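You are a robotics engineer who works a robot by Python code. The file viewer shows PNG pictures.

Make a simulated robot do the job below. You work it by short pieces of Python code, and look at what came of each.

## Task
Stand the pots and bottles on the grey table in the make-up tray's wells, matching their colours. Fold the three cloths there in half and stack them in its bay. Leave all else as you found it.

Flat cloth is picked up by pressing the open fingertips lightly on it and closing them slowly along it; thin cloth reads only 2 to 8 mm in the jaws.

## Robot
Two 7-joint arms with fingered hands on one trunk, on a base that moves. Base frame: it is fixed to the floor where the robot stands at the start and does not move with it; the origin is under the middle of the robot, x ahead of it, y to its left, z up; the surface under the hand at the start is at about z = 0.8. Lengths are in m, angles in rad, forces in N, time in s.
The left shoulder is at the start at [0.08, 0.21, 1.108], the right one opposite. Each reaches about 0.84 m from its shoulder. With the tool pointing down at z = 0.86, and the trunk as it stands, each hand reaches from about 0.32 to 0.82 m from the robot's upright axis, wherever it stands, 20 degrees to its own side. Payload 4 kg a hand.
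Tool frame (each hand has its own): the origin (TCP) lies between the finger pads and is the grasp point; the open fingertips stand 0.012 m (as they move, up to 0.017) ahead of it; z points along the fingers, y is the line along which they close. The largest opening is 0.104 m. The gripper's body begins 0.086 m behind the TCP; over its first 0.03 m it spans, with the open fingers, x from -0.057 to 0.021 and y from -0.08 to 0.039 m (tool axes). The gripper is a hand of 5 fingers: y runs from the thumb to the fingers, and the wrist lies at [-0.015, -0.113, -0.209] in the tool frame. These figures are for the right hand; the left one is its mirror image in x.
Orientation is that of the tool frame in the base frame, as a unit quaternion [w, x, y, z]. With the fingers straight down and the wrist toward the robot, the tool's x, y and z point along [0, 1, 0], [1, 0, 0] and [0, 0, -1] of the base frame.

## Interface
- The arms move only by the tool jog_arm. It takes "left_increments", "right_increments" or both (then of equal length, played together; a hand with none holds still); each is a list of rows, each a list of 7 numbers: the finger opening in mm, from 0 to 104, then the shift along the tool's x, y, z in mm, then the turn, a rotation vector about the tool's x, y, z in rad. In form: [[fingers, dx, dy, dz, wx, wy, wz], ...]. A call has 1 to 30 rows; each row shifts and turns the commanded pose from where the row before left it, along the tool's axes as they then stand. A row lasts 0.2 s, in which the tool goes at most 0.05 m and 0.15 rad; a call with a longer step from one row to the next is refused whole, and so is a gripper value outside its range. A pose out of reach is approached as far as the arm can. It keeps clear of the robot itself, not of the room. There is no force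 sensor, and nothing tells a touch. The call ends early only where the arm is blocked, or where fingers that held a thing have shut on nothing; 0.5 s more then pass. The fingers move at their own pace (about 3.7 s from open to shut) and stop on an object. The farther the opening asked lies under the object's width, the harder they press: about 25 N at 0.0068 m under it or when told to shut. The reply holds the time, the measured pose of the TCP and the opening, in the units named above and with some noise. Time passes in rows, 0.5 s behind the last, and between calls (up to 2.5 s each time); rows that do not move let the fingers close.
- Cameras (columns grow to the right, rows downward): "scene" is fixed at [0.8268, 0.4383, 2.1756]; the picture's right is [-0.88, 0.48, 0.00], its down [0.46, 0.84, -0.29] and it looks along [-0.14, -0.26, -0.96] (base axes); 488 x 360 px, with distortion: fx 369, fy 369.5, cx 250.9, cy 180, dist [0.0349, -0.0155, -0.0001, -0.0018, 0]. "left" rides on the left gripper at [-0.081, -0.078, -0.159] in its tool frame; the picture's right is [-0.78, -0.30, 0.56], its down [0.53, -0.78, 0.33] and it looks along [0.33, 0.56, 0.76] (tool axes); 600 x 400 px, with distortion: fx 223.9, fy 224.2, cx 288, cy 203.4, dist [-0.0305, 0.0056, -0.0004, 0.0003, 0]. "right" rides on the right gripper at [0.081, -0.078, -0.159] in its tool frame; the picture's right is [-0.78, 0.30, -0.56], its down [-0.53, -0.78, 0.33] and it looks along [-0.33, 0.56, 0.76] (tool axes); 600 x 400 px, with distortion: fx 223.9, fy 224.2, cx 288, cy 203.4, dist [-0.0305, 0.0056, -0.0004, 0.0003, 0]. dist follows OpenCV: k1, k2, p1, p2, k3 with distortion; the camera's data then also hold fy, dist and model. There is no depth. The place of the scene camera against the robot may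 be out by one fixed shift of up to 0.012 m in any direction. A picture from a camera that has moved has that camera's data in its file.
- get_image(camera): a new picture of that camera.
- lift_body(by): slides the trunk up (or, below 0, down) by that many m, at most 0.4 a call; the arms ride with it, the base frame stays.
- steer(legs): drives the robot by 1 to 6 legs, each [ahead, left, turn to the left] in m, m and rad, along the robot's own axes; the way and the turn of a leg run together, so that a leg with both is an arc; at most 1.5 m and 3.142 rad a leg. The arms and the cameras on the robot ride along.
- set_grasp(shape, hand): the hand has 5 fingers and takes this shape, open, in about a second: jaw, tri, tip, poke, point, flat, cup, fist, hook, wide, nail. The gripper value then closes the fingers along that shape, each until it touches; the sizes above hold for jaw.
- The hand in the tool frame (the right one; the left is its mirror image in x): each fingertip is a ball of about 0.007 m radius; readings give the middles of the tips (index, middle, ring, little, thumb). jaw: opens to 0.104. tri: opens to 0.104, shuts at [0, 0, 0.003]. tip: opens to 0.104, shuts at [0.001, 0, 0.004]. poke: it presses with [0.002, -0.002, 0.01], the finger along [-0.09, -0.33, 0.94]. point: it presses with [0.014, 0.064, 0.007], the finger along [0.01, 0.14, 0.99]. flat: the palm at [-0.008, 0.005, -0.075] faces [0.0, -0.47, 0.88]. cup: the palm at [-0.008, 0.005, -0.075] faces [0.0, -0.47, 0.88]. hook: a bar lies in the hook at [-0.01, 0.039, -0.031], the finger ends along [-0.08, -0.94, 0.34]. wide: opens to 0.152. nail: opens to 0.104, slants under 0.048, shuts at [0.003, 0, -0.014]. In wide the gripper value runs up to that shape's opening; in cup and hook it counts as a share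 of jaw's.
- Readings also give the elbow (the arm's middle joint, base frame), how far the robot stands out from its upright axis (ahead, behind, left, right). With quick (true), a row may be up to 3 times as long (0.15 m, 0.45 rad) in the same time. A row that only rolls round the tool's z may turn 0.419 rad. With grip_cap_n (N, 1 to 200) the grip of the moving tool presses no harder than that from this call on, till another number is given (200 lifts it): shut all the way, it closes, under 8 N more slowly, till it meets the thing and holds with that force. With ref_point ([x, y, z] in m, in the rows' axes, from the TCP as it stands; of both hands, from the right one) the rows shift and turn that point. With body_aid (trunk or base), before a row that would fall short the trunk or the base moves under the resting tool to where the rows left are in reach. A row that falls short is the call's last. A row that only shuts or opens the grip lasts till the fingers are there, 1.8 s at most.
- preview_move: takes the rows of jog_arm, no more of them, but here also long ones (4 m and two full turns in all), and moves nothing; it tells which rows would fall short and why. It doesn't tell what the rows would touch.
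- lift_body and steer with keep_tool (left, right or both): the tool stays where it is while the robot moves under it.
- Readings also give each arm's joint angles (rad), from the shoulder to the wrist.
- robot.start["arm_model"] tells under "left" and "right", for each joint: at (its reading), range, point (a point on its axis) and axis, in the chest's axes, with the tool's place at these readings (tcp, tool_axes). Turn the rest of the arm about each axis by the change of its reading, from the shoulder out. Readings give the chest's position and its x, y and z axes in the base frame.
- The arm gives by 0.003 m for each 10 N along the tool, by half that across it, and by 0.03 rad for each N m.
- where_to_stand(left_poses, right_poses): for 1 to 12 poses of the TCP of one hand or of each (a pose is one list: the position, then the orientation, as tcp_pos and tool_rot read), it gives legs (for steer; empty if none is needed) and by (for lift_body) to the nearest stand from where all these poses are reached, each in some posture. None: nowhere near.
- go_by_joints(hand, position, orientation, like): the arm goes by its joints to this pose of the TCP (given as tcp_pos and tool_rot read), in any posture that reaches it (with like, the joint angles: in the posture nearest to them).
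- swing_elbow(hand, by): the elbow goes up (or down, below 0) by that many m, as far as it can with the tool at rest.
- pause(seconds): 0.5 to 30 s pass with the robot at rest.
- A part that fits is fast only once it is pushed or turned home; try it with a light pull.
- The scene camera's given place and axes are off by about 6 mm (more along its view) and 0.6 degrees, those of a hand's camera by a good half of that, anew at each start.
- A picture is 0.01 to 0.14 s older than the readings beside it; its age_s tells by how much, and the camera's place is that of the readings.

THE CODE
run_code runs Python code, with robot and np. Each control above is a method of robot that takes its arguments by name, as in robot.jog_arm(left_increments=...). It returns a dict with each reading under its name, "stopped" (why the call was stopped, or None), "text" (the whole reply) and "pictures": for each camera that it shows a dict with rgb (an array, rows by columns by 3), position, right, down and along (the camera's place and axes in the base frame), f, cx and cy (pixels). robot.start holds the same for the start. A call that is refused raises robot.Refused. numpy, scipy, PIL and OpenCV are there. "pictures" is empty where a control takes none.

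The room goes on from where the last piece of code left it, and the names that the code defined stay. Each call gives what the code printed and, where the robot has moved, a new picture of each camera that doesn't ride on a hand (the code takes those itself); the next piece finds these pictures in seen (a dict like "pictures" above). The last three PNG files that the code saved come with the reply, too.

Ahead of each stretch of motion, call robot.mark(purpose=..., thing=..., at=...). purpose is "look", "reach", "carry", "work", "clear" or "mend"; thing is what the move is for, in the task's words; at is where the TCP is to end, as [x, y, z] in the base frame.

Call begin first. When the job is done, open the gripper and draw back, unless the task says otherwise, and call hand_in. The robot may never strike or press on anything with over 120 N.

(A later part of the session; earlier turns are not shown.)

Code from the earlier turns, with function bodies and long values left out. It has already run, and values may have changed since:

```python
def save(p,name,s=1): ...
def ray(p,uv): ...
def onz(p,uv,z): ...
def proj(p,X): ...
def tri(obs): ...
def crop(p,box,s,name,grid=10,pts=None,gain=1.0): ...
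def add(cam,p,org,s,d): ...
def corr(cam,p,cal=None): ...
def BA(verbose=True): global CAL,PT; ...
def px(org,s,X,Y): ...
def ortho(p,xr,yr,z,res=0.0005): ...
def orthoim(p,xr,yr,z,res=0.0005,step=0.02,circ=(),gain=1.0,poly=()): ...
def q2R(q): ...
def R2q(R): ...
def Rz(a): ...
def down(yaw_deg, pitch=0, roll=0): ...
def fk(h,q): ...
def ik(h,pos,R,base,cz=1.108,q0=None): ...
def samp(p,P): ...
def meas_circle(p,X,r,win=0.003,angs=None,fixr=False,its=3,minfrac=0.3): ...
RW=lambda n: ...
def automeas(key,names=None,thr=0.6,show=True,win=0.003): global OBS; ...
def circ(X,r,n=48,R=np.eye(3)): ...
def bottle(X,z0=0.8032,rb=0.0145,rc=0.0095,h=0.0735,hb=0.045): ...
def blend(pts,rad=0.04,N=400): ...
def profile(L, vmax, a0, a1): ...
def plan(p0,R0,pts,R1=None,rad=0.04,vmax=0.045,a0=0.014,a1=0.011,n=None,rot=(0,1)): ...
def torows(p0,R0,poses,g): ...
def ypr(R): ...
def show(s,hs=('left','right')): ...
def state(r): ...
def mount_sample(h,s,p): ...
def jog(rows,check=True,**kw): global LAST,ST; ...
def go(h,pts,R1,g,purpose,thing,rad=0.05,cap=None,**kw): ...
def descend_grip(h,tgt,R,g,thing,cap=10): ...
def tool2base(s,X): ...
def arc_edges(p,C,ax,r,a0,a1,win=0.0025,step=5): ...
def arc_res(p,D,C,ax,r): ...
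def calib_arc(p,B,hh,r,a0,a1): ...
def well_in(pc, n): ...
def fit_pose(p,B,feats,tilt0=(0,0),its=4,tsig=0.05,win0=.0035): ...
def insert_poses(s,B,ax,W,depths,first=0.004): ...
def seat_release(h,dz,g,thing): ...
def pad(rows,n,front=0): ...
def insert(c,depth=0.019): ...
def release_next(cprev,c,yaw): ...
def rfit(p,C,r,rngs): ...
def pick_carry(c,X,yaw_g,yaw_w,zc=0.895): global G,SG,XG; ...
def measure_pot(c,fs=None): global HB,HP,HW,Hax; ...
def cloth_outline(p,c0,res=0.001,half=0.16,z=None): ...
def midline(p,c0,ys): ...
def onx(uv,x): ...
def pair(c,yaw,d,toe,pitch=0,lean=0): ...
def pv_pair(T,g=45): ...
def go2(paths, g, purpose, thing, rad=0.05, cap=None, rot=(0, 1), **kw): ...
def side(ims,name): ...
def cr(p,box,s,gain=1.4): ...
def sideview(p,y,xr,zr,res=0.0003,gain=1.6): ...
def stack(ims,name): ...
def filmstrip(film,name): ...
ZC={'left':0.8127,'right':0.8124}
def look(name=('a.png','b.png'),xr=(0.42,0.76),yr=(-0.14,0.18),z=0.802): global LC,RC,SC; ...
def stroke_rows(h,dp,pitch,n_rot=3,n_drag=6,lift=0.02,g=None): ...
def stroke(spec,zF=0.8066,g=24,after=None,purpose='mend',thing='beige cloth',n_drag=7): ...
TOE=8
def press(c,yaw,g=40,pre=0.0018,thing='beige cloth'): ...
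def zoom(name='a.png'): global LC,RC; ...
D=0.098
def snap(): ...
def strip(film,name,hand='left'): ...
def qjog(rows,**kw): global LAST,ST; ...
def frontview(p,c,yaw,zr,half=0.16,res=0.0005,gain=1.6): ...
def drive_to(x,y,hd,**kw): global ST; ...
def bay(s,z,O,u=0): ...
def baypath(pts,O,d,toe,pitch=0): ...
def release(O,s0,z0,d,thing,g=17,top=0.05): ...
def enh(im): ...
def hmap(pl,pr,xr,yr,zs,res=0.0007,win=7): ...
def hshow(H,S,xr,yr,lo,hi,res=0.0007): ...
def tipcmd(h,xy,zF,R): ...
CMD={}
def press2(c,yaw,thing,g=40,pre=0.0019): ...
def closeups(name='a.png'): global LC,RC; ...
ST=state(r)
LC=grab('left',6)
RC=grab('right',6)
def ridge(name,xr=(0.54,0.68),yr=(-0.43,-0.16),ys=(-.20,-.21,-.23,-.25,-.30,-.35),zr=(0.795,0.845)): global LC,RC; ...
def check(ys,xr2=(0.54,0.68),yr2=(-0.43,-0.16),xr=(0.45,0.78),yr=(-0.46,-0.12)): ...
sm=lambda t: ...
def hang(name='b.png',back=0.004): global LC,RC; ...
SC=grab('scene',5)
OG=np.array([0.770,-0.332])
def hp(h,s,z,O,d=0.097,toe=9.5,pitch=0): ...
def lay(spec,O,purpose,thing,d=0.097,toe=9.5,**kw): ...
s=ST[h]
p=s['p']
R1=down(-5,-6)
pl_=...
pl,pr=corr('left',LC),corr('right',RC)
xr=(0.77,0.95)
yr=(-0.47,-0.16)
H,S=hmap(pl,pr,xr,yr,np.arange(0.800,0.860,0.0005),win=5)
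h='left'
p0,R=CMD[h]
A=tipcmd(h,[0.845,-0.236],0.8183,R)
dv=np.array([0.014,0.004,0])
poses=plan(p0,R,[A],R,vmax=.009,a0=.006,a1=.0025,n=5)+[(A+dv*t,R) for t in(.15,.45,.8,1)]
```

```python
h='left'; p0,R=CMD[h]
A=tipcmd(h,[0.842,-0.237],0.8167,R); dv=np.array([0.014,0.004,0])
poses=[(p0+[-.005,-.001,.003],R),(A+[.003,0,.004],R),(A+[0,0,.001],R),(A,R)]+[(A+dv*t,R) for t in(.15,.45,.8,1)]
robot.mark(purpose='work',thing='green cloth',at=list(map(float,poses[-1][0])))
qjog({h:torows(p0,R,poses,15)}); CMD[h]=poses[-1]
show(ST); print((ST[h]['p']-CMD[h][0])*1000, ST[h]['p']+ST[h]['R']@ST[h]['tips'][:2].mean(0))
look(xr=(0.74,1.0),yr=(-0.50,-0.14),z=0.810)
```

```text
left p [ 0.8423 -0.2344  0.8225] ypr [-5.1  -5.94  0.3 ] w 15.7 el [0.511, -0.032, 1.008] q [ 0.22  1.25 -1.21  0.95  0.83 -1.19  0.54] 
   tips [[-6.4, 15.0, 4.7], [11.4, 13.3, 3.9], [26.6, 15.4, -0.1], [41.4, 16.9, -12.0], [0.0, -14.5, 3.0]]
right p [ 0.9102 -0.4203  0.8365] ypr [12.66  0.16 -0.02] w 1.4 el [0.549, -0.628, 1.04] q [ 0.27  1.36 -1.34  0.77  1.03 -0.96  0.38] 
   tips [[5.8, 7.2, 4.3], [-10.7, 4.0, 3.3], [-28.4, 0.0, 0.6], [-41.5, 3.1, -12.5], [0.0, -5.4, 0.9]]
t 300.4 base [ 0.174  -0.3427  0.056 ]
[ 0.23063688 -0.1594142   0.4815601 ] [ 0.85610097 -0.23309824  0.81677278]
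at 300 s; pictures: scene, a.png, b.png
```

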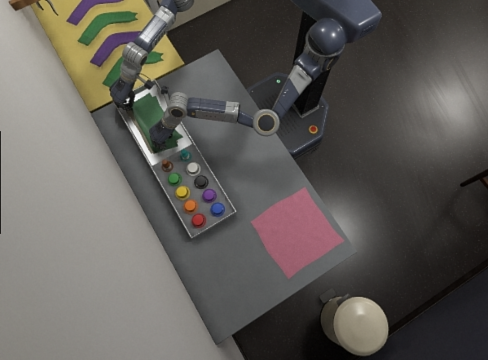

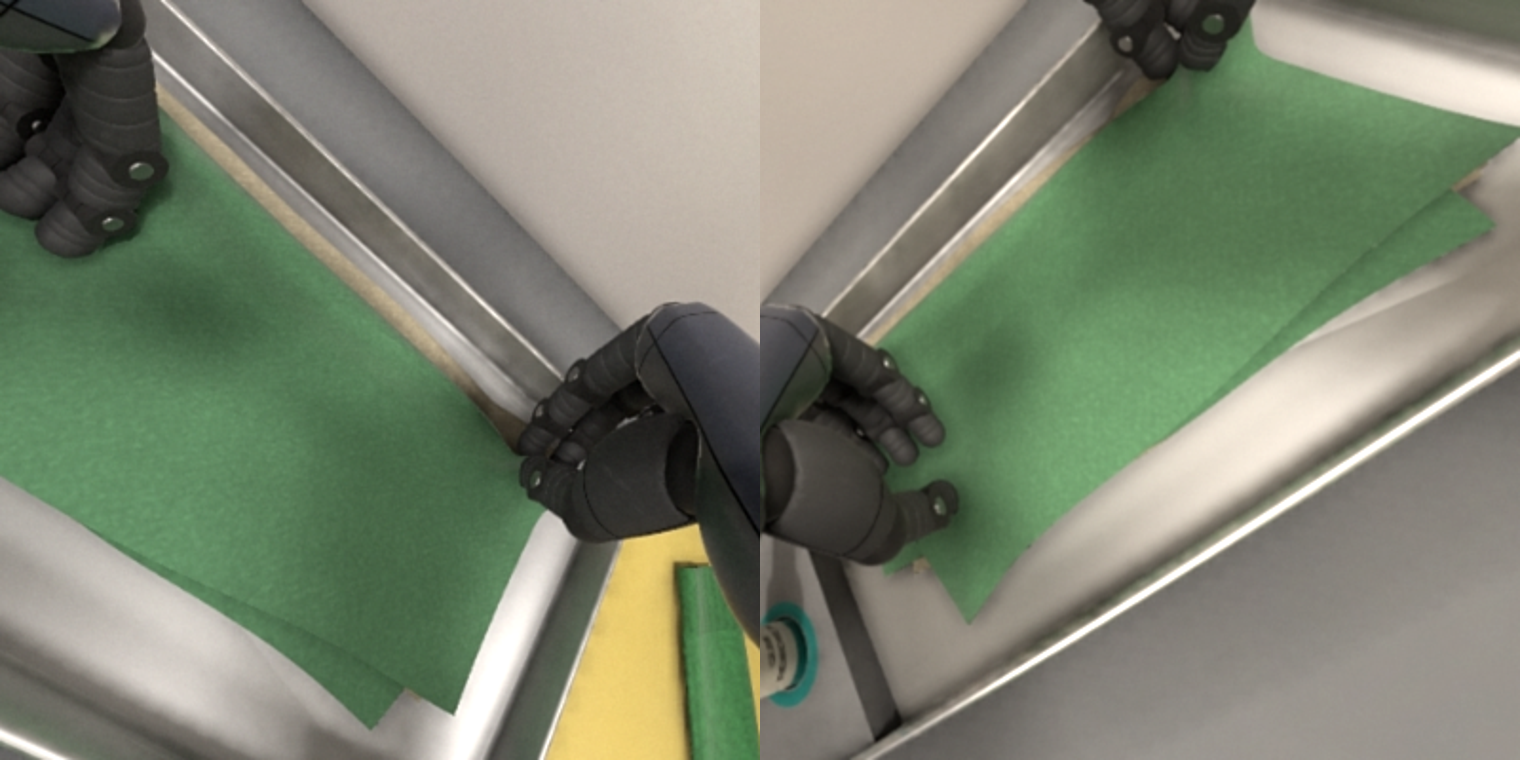

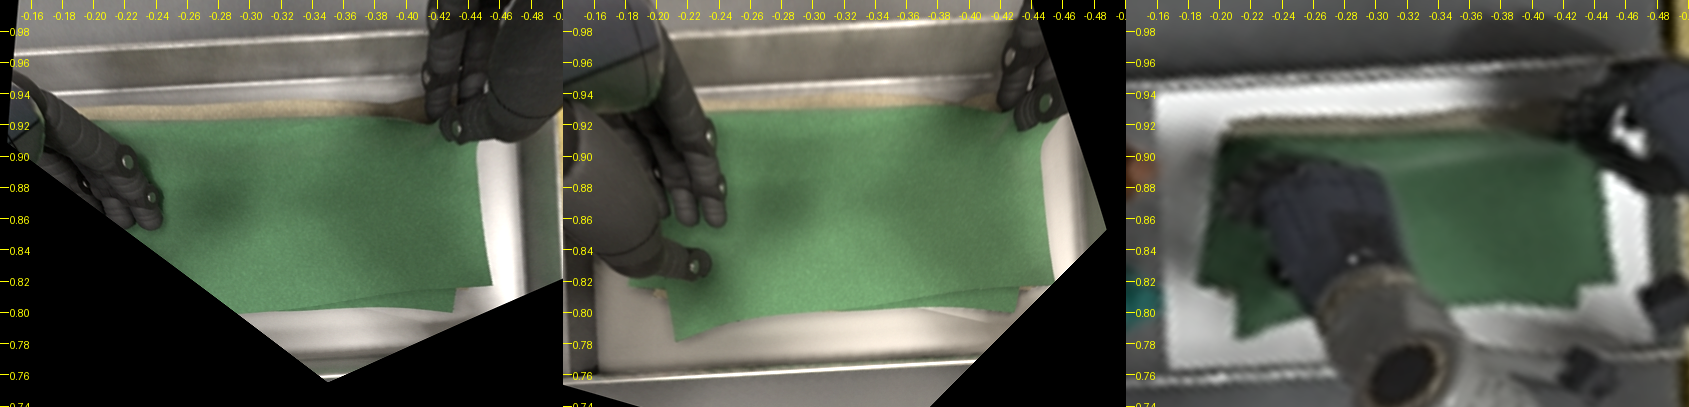

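```python
h='left'; p0,R=CMD[h]
dv=np.array([0.028,0.010,0])
poses=[(p0+dv*t+[0,0,.0003],R) for t in(.5,1)]
robot.mark(purpose='work',thing='green cloth',at=list(map(float,poses[-1][0])))
qjog({h:torows(p0,R,poses,15)}); CMD[h]=poses[-1]
show(ST); print((ST[h]['p']-CMD[h][0])*1000, ST[h]['p']+ST[h]['R']@ST[h]['tips'][:2].mean(0))
look(xr=(0.74,1.0),yr=(-0.50,-0.14),z=0.810)
```

```text
left p [ 0.8701 -0.2246  0.8226] ypr [-5.1  -5.94  0.3 ] w 15.7 el [0.52, -0.047, 1.021] q [ 0.16  1.3  -1.2   0.76  0.89 -1.12  0.44] 
   tips [[-6.5, 15.1, 4.0], [11.4, 13.3, 3.9], [26.6, 15.4, -0.1], [41.4, 16.9, -12.0], [0.0, -14.5, 3.0]]
right p [ 0.9101 -0.4202  0.8365] ypr [12.66  0.16 -0.02] w 1.4 el [0.549, -0.628, 1.04] q [ 0.27  1.36 -1.34  0.77  1.03 -0.96  0.38] 
   tips [[5.8, 7.2, 4.3], [-10.7, 4.0, 3.3], [-28.4, 0.0, 0.6], [-41.5, 3.1, -12.5], [0.0, -5.4, 0.9]]
t 301.2 base [ 0.174  -0.3427  0.056 ]
[ 0.03063688 -0.3594142   0.2815601 ] [ 0.88398193 -0.22335753  0.81721546]
at 301 s; pictures: scene, a.png, b.png
```

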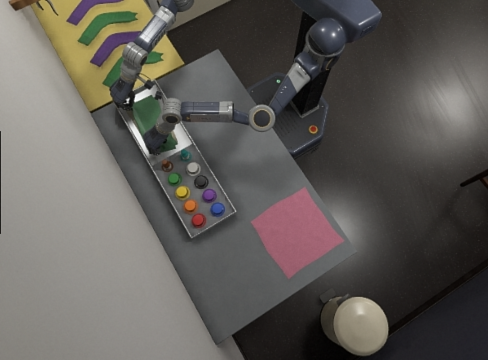

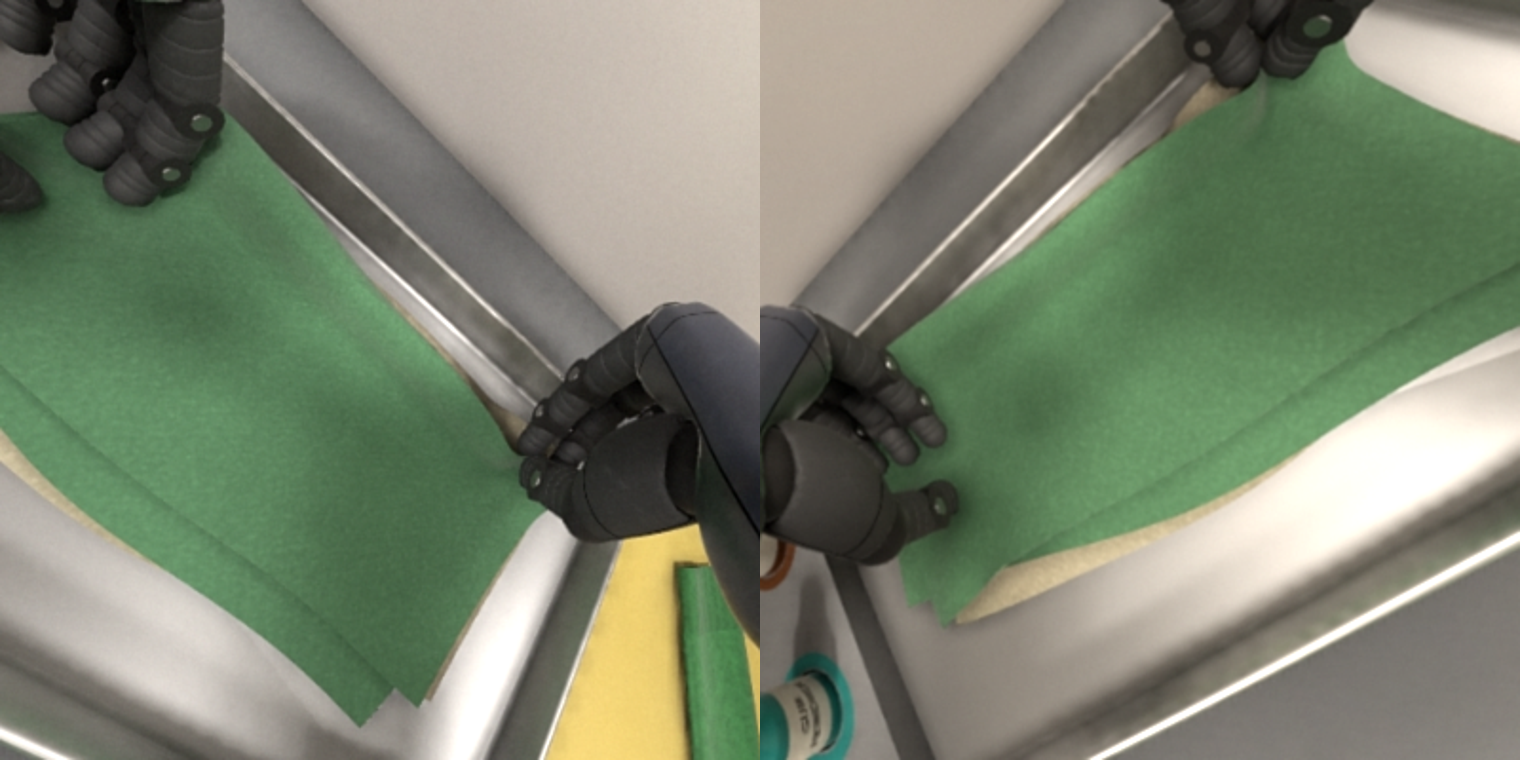

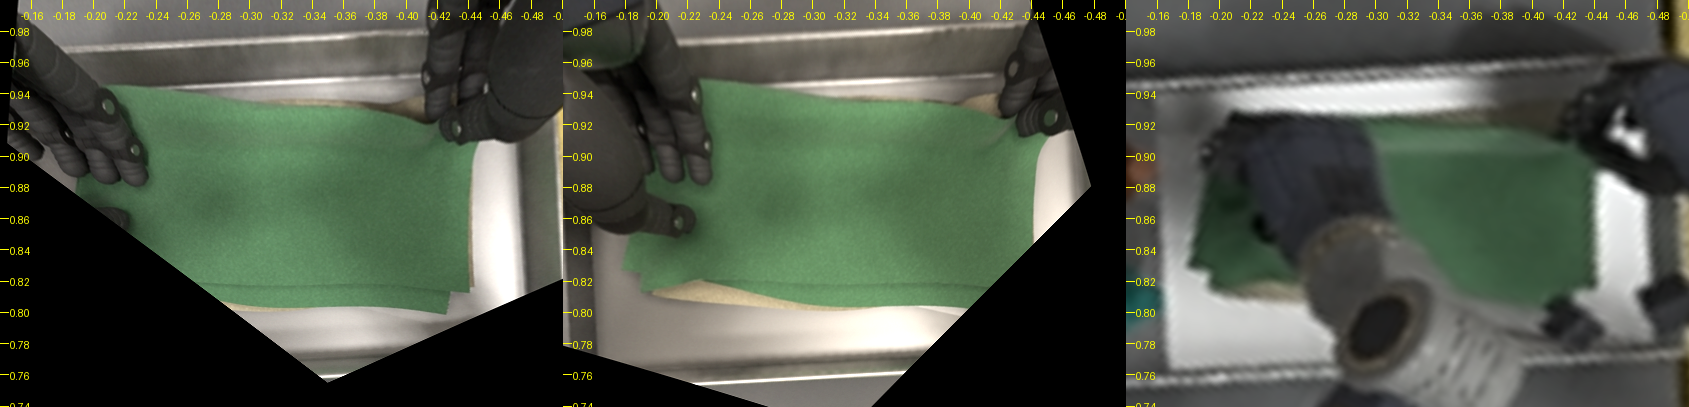

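```python
b=ST['base']; cH=b[:2]+0.432*np.array([np.cos(b[2]),np.sin(b[2])])
T=pair([cH[0],cH[1],0.895],np.degrees(b[2]),D,TOE,0.7)
rows={}
s=ST['right']; p=s['p']; R=s['R']
pr_=[(p,R),(p+[.002,0,0],R),(p+[.005,0,.005],R),(p+[.007,0,.015],R)]
pr_+=plan(pr_[-1][0],R,[p+[.004,0,.075],T['right'][0]+[.05,0,.015],T['right'][0]],T['right'][1],rad=.045,n=12,rot=(.1,.9),vmax=.04,a0=.012,a1=.008)
rows['right']=torows(p,R,pr_,[17]*7+[55]); CMD['right']=pr_[-1]
p,R=CMD['left']
pl_=[(p+[0,0,z],R) for z in(.001,.005,.014,.028)]
pl_+=plan(pl_[-1][0],R,[p+[.0,0,.09],T['left'][0]+[.05,0,.015],T['left'][0]],T['left'][1],rad=.045,n=12,rot=(.1,.9),vmax=.04,a0=.012,a1=.008)
rows['left']=torows(p,R,pl_,[15]*7+[55]); CMD['left']=pl_[-1]
robot.mark(purpose='clear',thing='green cloth',at=list(map(float,T['right'][0])))
jog(rows); show(ST)
look(xr=(0.70,1.0),yr=(-0.50,-0.14),z=0.812)
save(SC,'c.png',2)
```

```text
left p [ 0.5994 -0.2218  0.8945] ypr [-4.62  0.56  0.1 ] w 54.0 el [0.431, 0.072, 0.982] q [ 0.69  1.15 -1.35  2.15  0.7  -1.69  1.06] 
   tips [[-5.7, 34.3, 3.8], [10.6, 33.6, 3.8], [27.4, 34.7, 0.0], [43.1, 37.3, -11.6], [-0.1, -35.0, 2.8]]
right p [ 0.6107 -0.4164  0.8957] ypr [11.03  0.75  0.17] w 53.7 el [0.481, -0.746, 1.033] q [ 0.74  1.33 -1.45  2.16  0.81 -1.56  1.18] 
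   tips [[5.6, 34.3, 3.9], [-11.2, 33.1, 4.1], [-28.5, 35.1, -0.2], [-43.0, 36.8, -11.7], [-0.1, -35.2, 3.3]]
t 305.0 base [ 0.174  -0.3427  0.056 ]
at 305 s; pictures: scene, a.png, b.png, c.png
```

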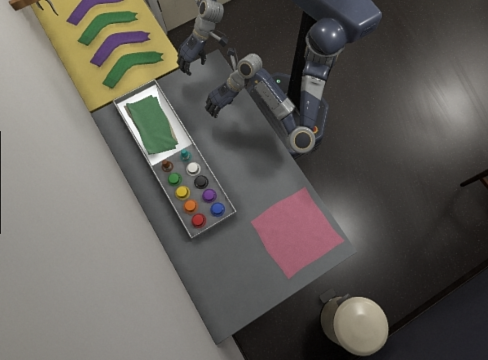

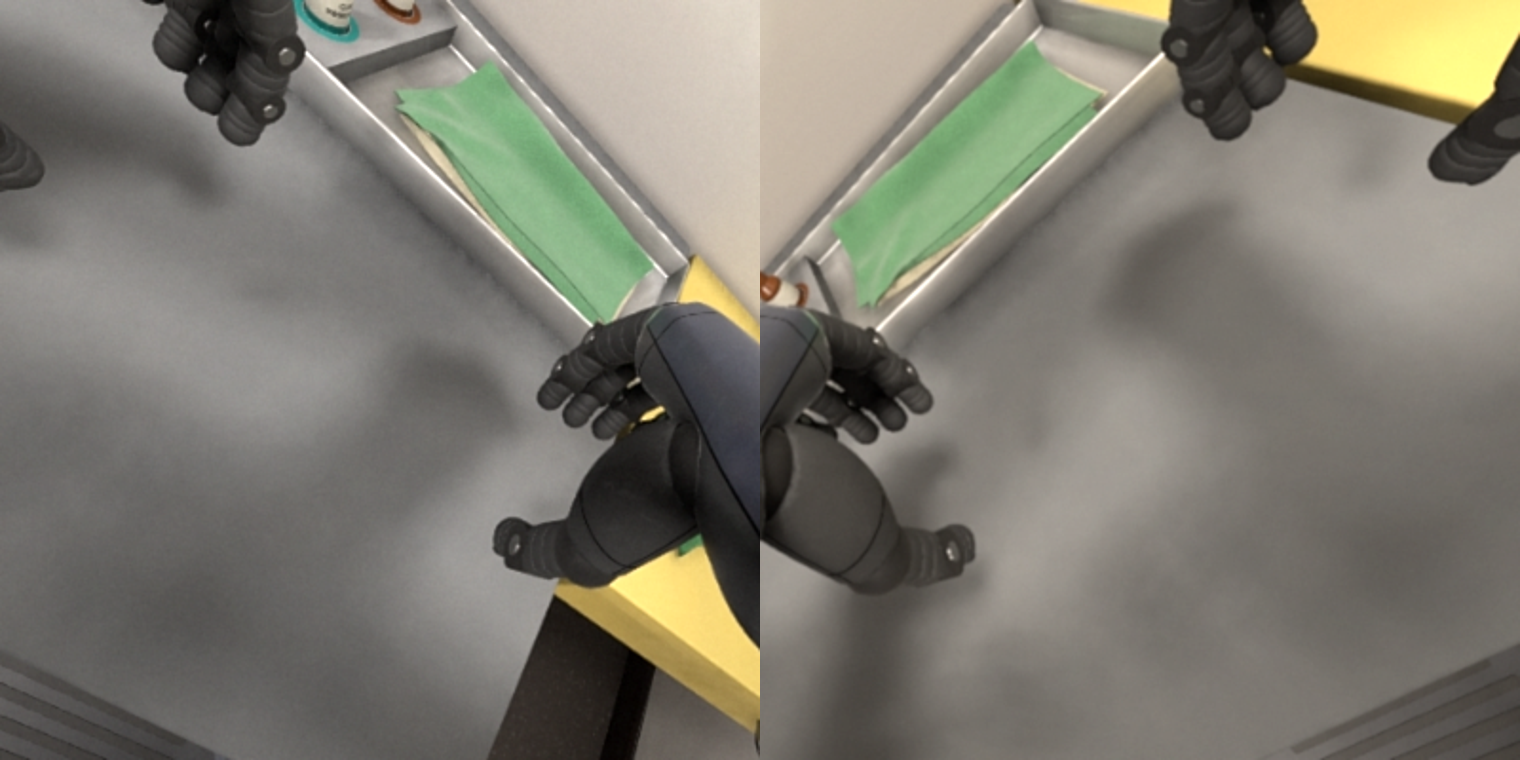

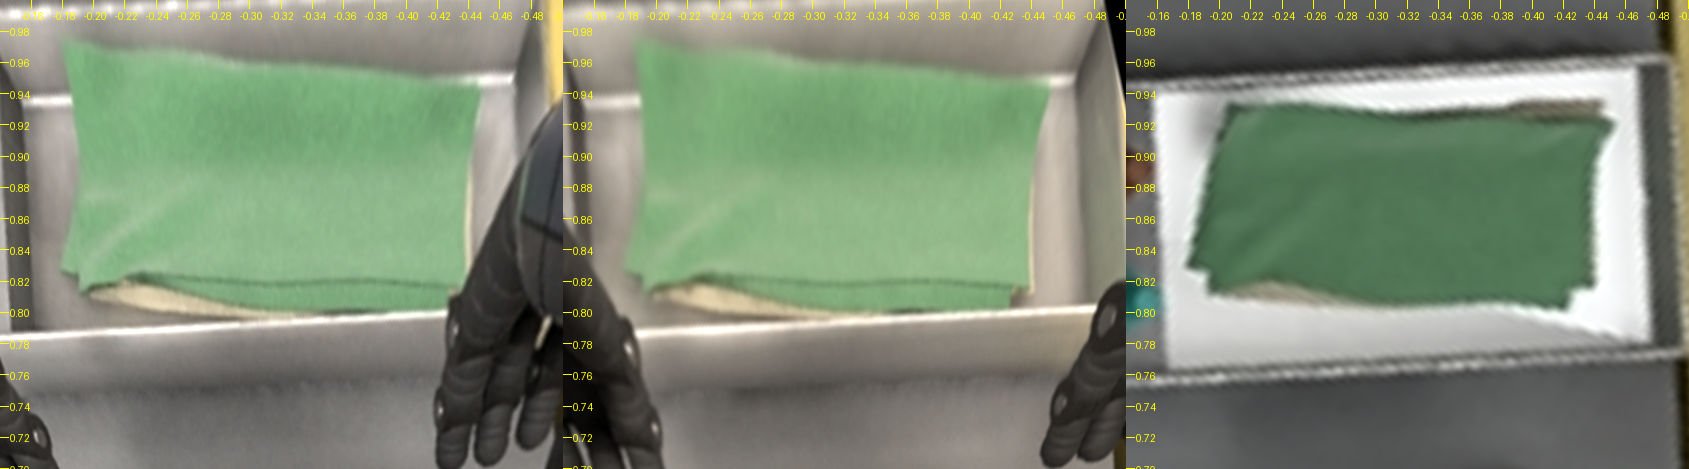

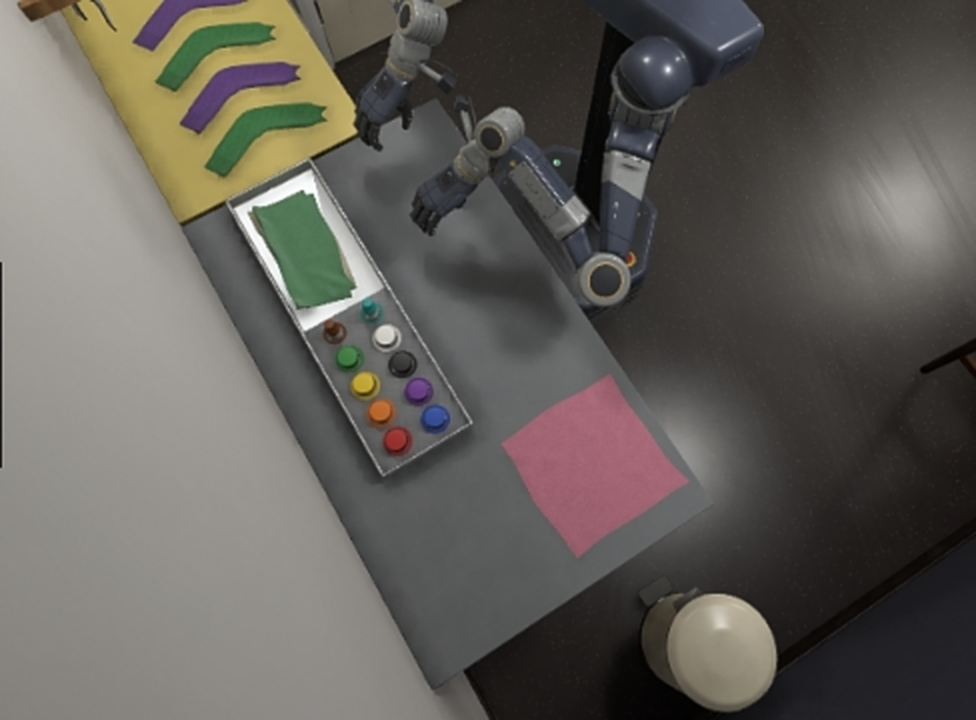

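```python
robot.mark(purpose='reach',thing='pink cloth',at=[0.572,0.230,0.895])
drive_to(0.133,0.290,0.087); show(ST)
look(xr=(0.42,0.74),yr=(0.16,0.50),z=0.803)
```

```text
left p [0.5521 0.426  0.8948] ypr [-2.59  0.57  0.09] w 54.0 el [0.373, 0.713, 0.982] q [ 0.69  1.15 -1.35  2.15  0.7  -1.69  1.06] 
   tips [[-5.7, 34.3, 3.8], [10.6, 33.6, 3.8], [27.4, 34.7, 0.0], [43.1, 37.3, -11.6], [-0.1, -35.0, 2.8]]
right p [0.5702 0.2319 0.8957] ypr [13.23  0.66  0.09] w 53.7 el [0.453, -0.102, 1.033] q [ 0.74  1.33 -1.45  2.16  0.81 -1.56  1.18] 
   tips [[5.6, 34.3, 3.9], [-11.2, 33.1, 4.1], [-28.5, 35.1, -0.2], [-43.0, 36.8, -11.7], [-0.1, -35.2, 3.3]]
t 308.9 base [0.1306 0.2902 0.091 ]
at 309 s; pictures: scene, a.png, b.png
```

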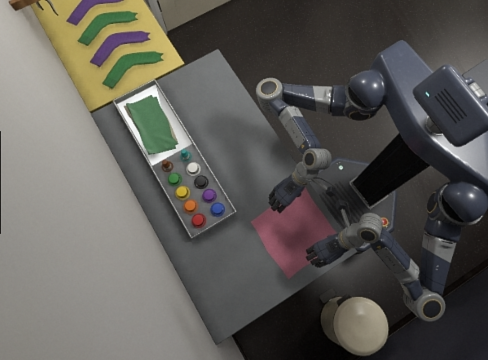

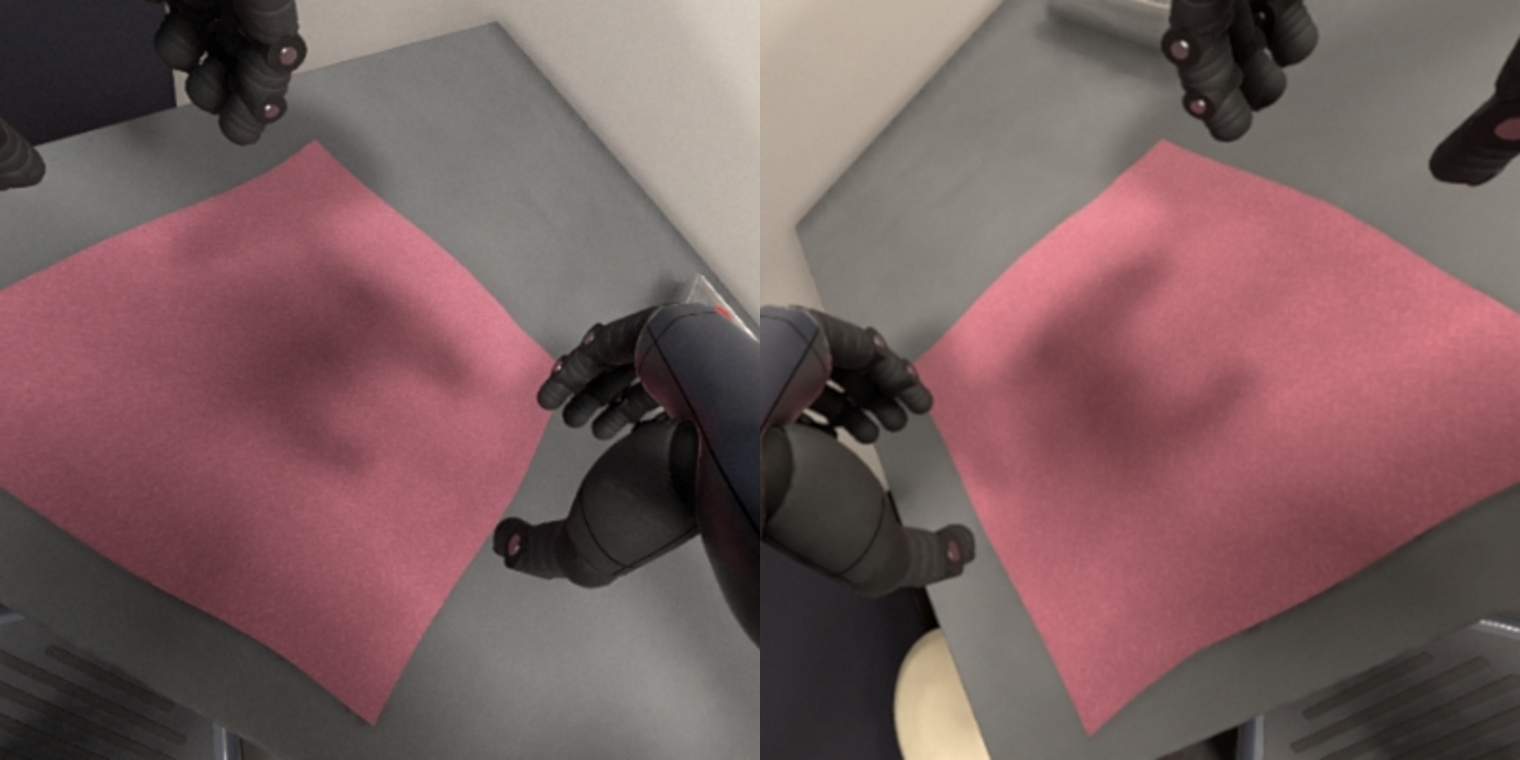

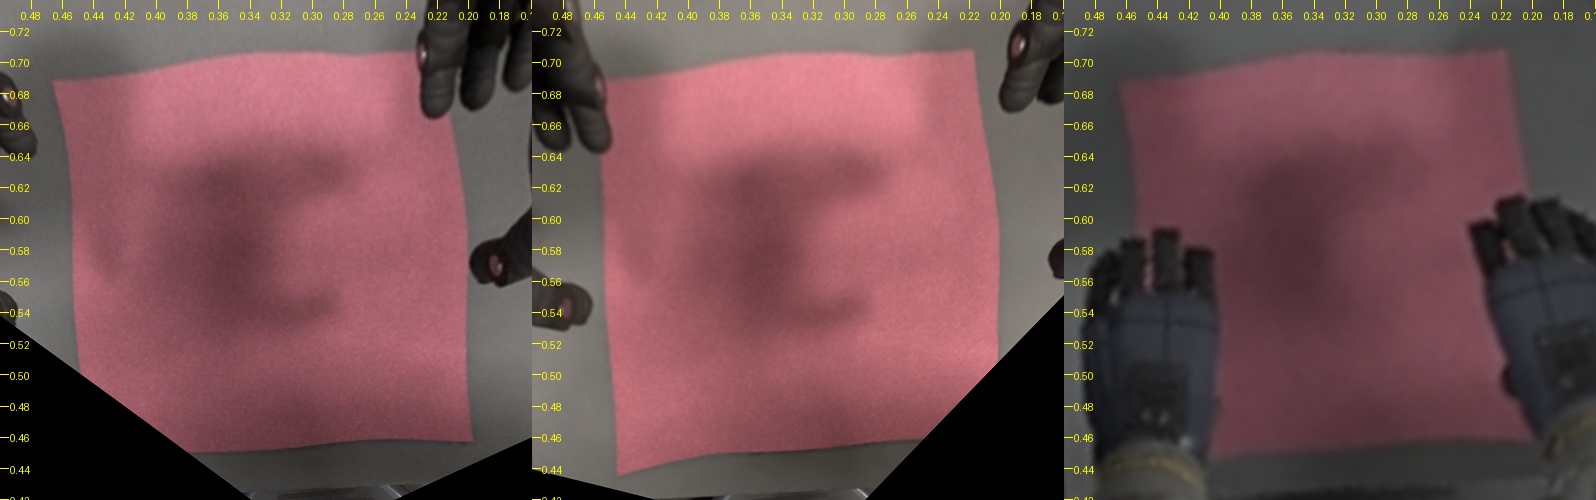

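```python
for h in('left','right'): CMD[h]=(ST[h]['p'].copy(),ST[h]['R'].copy())
PIT=0.7
CP=np.array([0.5626,0.327]); YP=4.7
T=pair([CP[0],CP[1],0],YP,D,TOE,PIT); rows={}
for h in T:
    p0,R0=CMD[h]; A=np.r_[T[h][0][:2],ZC[h]-0.0012]; T[h]=(A,T[h][1])
    rows[h]=torows(p0,R0,plan(p0,R0,[A+[0,0,.02],A],T[h][1],rad=.012,vmax=.02,a0=.009,a1=.0025,n=8),55); CMD[h]=T[h]
robot.mark(purpose='reach',thing='pink cloth',at=list(map(float,T['right'][0])))
jog(rows)
show(ST); print({h:(ST[h]['p']-CMD[h][0])*1000 for h in CMD})
```

```text
left p [0.5542 0.4246 0.8125] ypr [-3.08  0.48  0.18] w 54.3 el [0.333, 0.716, 0.944] q [ 0.81  0.99 -1.64  2.09  0.45 -1.48  1.05] 
   tips [[-5.7, 34.3, 3.8], [11.5, 35.4, 3.8], [27.4, 34.7, 0.0], [43.1, 37.3, -11.6], [-0.1, -35.0, 2.8]]
right p [0.5707 0.2294 0.8126] ypr [12.59  0.66  0.09] w 54.0 el [0.428, -0.108, 0.991] q [ 0.81  1.16 -1.74  2.1   0.52 -1.4   1.22] 
   tips [[5.6, 34.3, 3.9], [-11.2, 33.1, 4.1], [-28.5, 35.1, -0.2], [-43.0, 36.8, -11.7], [-0.1, -35.2, 3.3]]
t 310.9 base [0.1306 0.2902 0.091 ]
{'right': array([0.07002615, 0.07046391, 1.4       ]), 'left': array([-0.37002615, -0.07046391,  1.        ])}
at 311 s; pictures: scene
```

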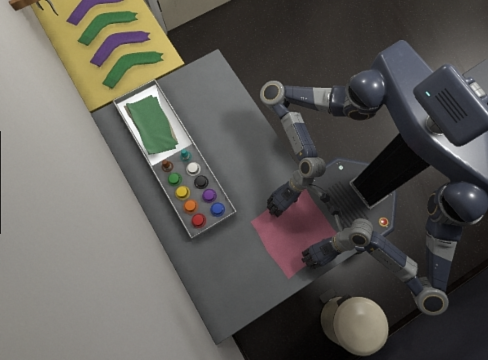

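```python
robot.mark(purpose='work',thing='pink cloth',at=list(map(float,T['right'][0])))
qjog({h:[[22,0,0,0,0,0,0]] for h in T})
show(ST); print({h:(ST[h]['p']-CMD[h][0])*1000 for h in CMD})
check((.41,.40,.38,.33,.28,.25),xr2=(0.50,0.64),yr2=(0.19,0.46),xr=(0.42,0.74),yr=(0.16,0.50))
```

```text
left p [0.5547 0.4247 0.8112] ypr [-3.08  0.4   0.25] w 22.4 el [0.333, 0.716, 0.944] q [ 0.81  0.99 -1.64  2.09  0.45 -1.48  1.05] 
   tips [[-5.9, 10.2, 1.0], [10.8, 16.0, 2.0], [27.0, 13.2, 1.2], [42.5, 15.5, -12.1], [-1.7, -8.3, -0.8]]
right p [0.5711 0.2296 0.8114] ypr [12.59  0.66  0.09] w 19.4 el [0.427, -0.108, 0.991] q [ 0.81  1.16 -1.74  2.1   0.52 -1.4   1.22] 
   tips [[5.6, 11.7, 2.1], [-11.3, 15.8, 2.1], [-27.7, 13.7, -0.2], [-42.2, 16.4, -12.1], [1.2, -6.7, -0.7]]
t 312.2 base [0.1307 0.2902 0.091 ]
{'right': array([0.47002615, 0.27046391, 0.2       ]), 'left': array([ 0.12997385,  0.02953609, -0.3       ])}
0.41 0.525:0.5 0.530:1.5 0.535:0.5 0.540:1.5 0.545:2.5 0.550:15.5 0.555:7.0 0.560:4.5 0.565:5.5 0.570:3.5 0.575:2.5 0.580:3.5 0.585:48.0 0.590:20.0 0.595:47.5 0.600:45.0 0.605:44.0
0.4 0.525:1.0 0.530:1.0 0.535:1.0 0.540:1.0 0.545:25.5 0.550:20.5 0.555:9.0 0.560:8.0 0.565:3.5 0.570:1.0 0.575:-1.5 0.580:0.5 0.585:-0.0 0.590:-0.0 0.595:38.0 0.600:2.0 0.605:1.0
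0.38 0.525:3.5 0.530:3.5 0.535:2.0 0.540:2.0 0.545:5.5 0.550:27.0 0.555:23.0 0.560:13.0 0.565:11.0 0.570:2.5 0.575:0.5 0.580:-0.0 0.585:0.5 0.590:0.5 0.595:-0.5 0.600:-0.0 0.605:-1.0
0.33 0.525:1.0 0.530:42.5 0.535:32.0 0.540:38.5 0.545:48.0 0.550:34.5 0.555:32.5 0.560:15.5 0.565:14.0 0.570:4.0 0.575:-1.0 0.580:-2.5 0.585:-6.5 0.590:-0.5 0.595:-1.0 0.600:-0.0 0.605:-1.0
0.28 0.525:40.0 0.530:2.0 0.535:3.5 0.540:2.0 0.545:-0.0 0.550:25.0 0.555:17.0 0.560:8.0 0.565:18.5 0.570:15.0 0.575:6.0 0.580:1.0 0.585:-0.5 0.590:-1.0 0.595:-0.0 0.600:-0.0 0.605:-1.5
0.25 0.525:-1.0 0.530:-0.5 0.535:-1.5 0.540:-1.5 0.545:-0.5 0.550:-1.5 0.555:7.5 0.560:5.0 0.565:16.5 0.570:11.0 0.575:7.5 0.580:-0.5 0.585:-3.5 0.590:-6.5 0.595:46.0 0.600:46.0 0.605:44.0
at 313 s; pictures: scene, a.png, b.png, c.png
```

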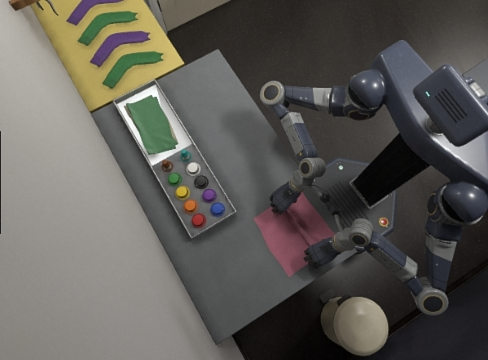

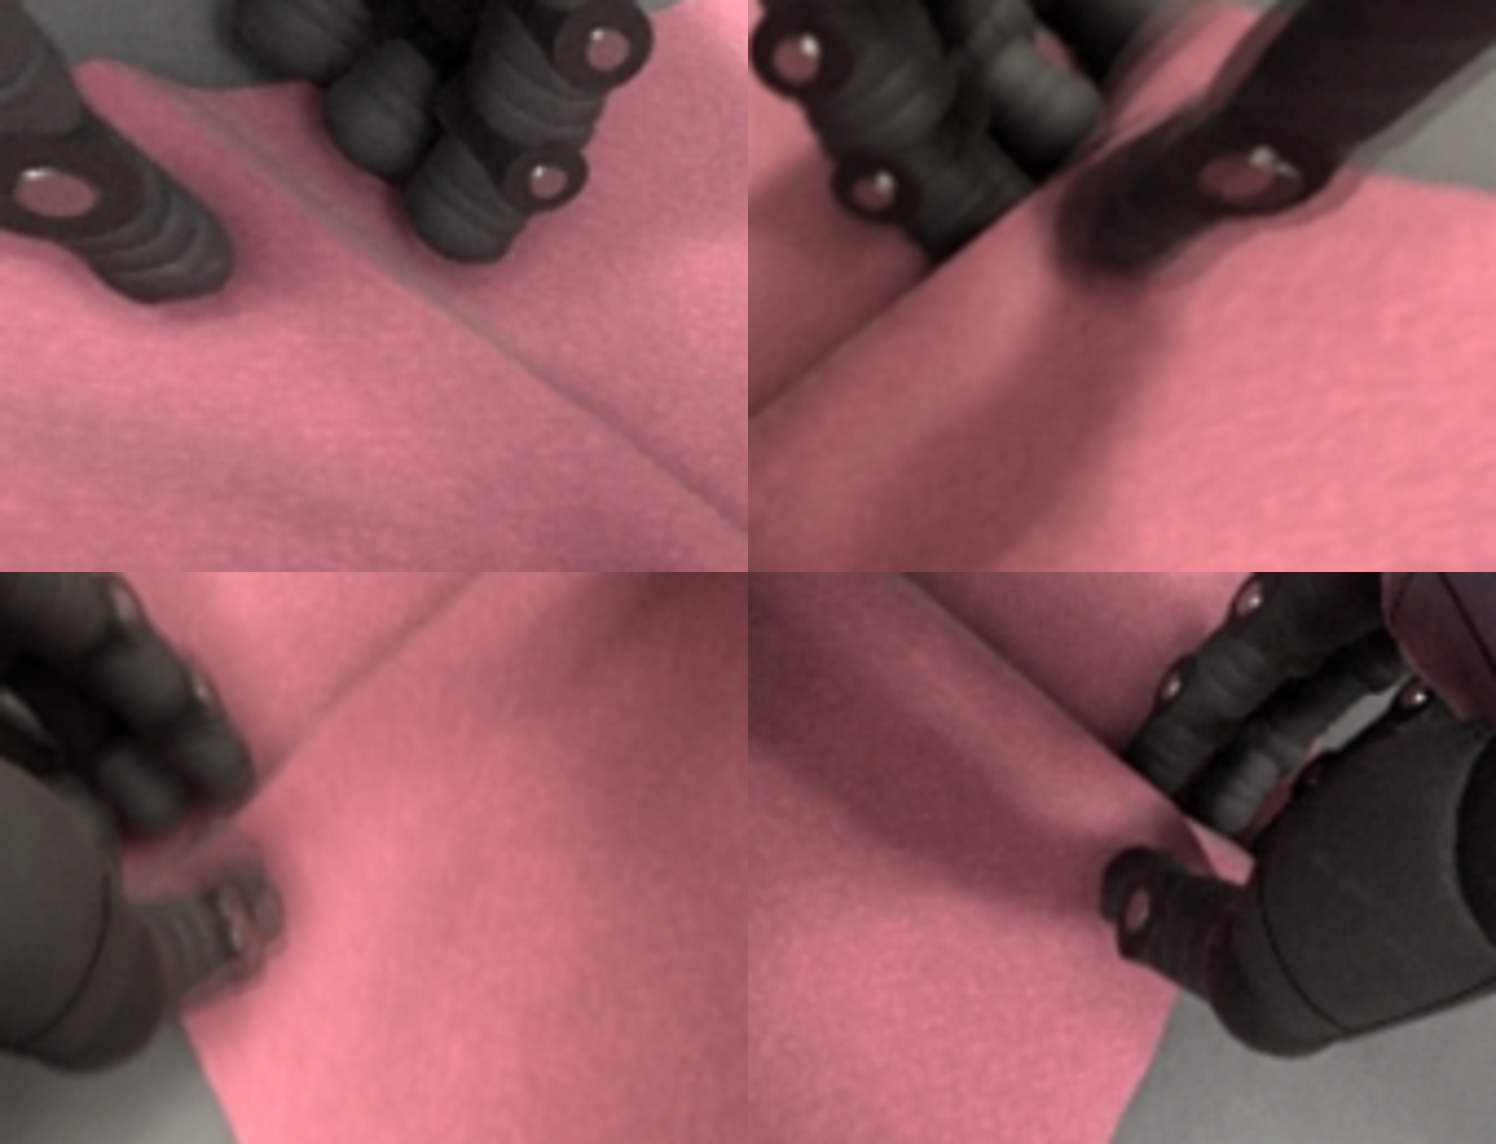

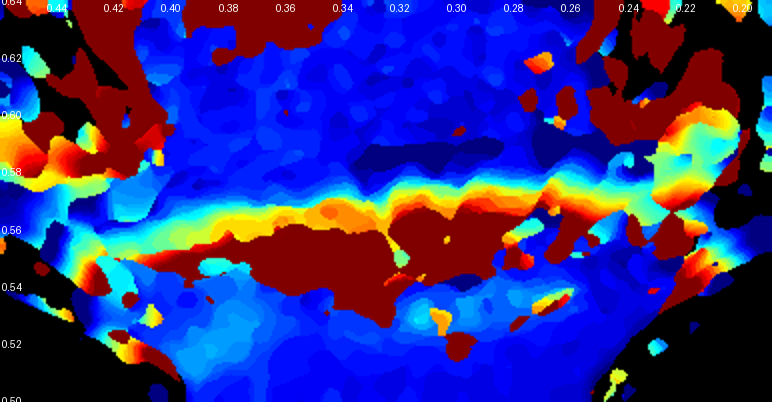

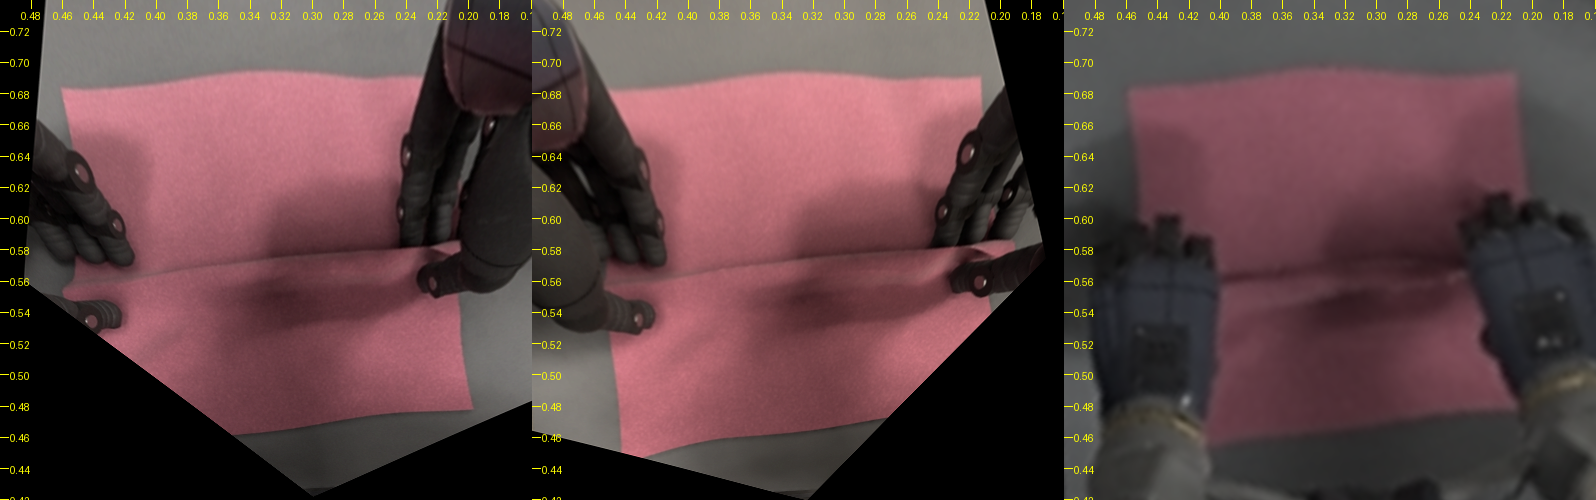

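```python
closeups('a.png'); ridge('b.png',xr=(0.50,0.64),yr=(0.19,0.46),ys=(.43,.42,.41,.40,.39),zr=(0.795,0.83))
pl,pr=corr('left',LC),corr('right',RC)
side([sideview(pr,0.421,(0.515,0.595),(0.795,0.85),res=0.00012),sideview(pl,0.233,(0.53,0.61),(0.795,0.85),res=0.00012)],'c.png')
```

```text
0.43 0.525:-2.5 0.530:-5.0 0.535:-4.5 0.540:17.5 0.545:16.0 0.550:11.5 0.555:8.0 0.560:5.5 0.565:-1.0 0.570:-5.0 0.575:9.5 0.580:22.0 0.585:20.5 0.590:10.0 0.595:8.0
0.42 0.525:4.0 0.530:2.0 0.535:4.5 0.540:5.0 0.545:5.5 0.550:7.0 0.555:7.0 0.560:-0.0 0.565:5.5 0.570:3.5 0.575:2.5 0.580:18.5 0.585:24.0 0.590:26.5 0.595:26.5 0.600:24.5 0.605:23.0
0.41 0.525:1.0 0.530:1.0 0.535:-0.0 0.540:1.5 0.545:2.5 0.550:15.0 0.555:7.5 0.560:4.0 0.565:6.0 0.570:3.5 0.575:3.0 0.580:4.0 0.585:22.5 0.590:20.0 0.595:18.5 0.600:16.5 0.605:12.0
0.4 0.525:1.5 0.530:-0.0 0.535:-0.0 0.540:0.5 0.545:25.5 0.550:20.0 0.555:9.5 0.560:8.5 0.565:4.0 0.570:1.5 0.575:-0.0 0.580:-0.0 0.585:-0.5 0.590:-0.0 0.595:1.5 0.600:1.5 0.605:0.5
0.39 0.525:2.5 0.530:1.5 0.535:1.5 0.540:2.5 0.545:4.5 0.550:21.0 0.555:10.5 0.560:9.0 0.565:5.0 0.570:1.5 0.575:-0.0 0.580:-0.0 0.585:1.0 0.590:-0.0 0.595:0.5 0.600:0.5 0.605:0.5
at 313 s; pictures: a.png, b.png, c.png
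```

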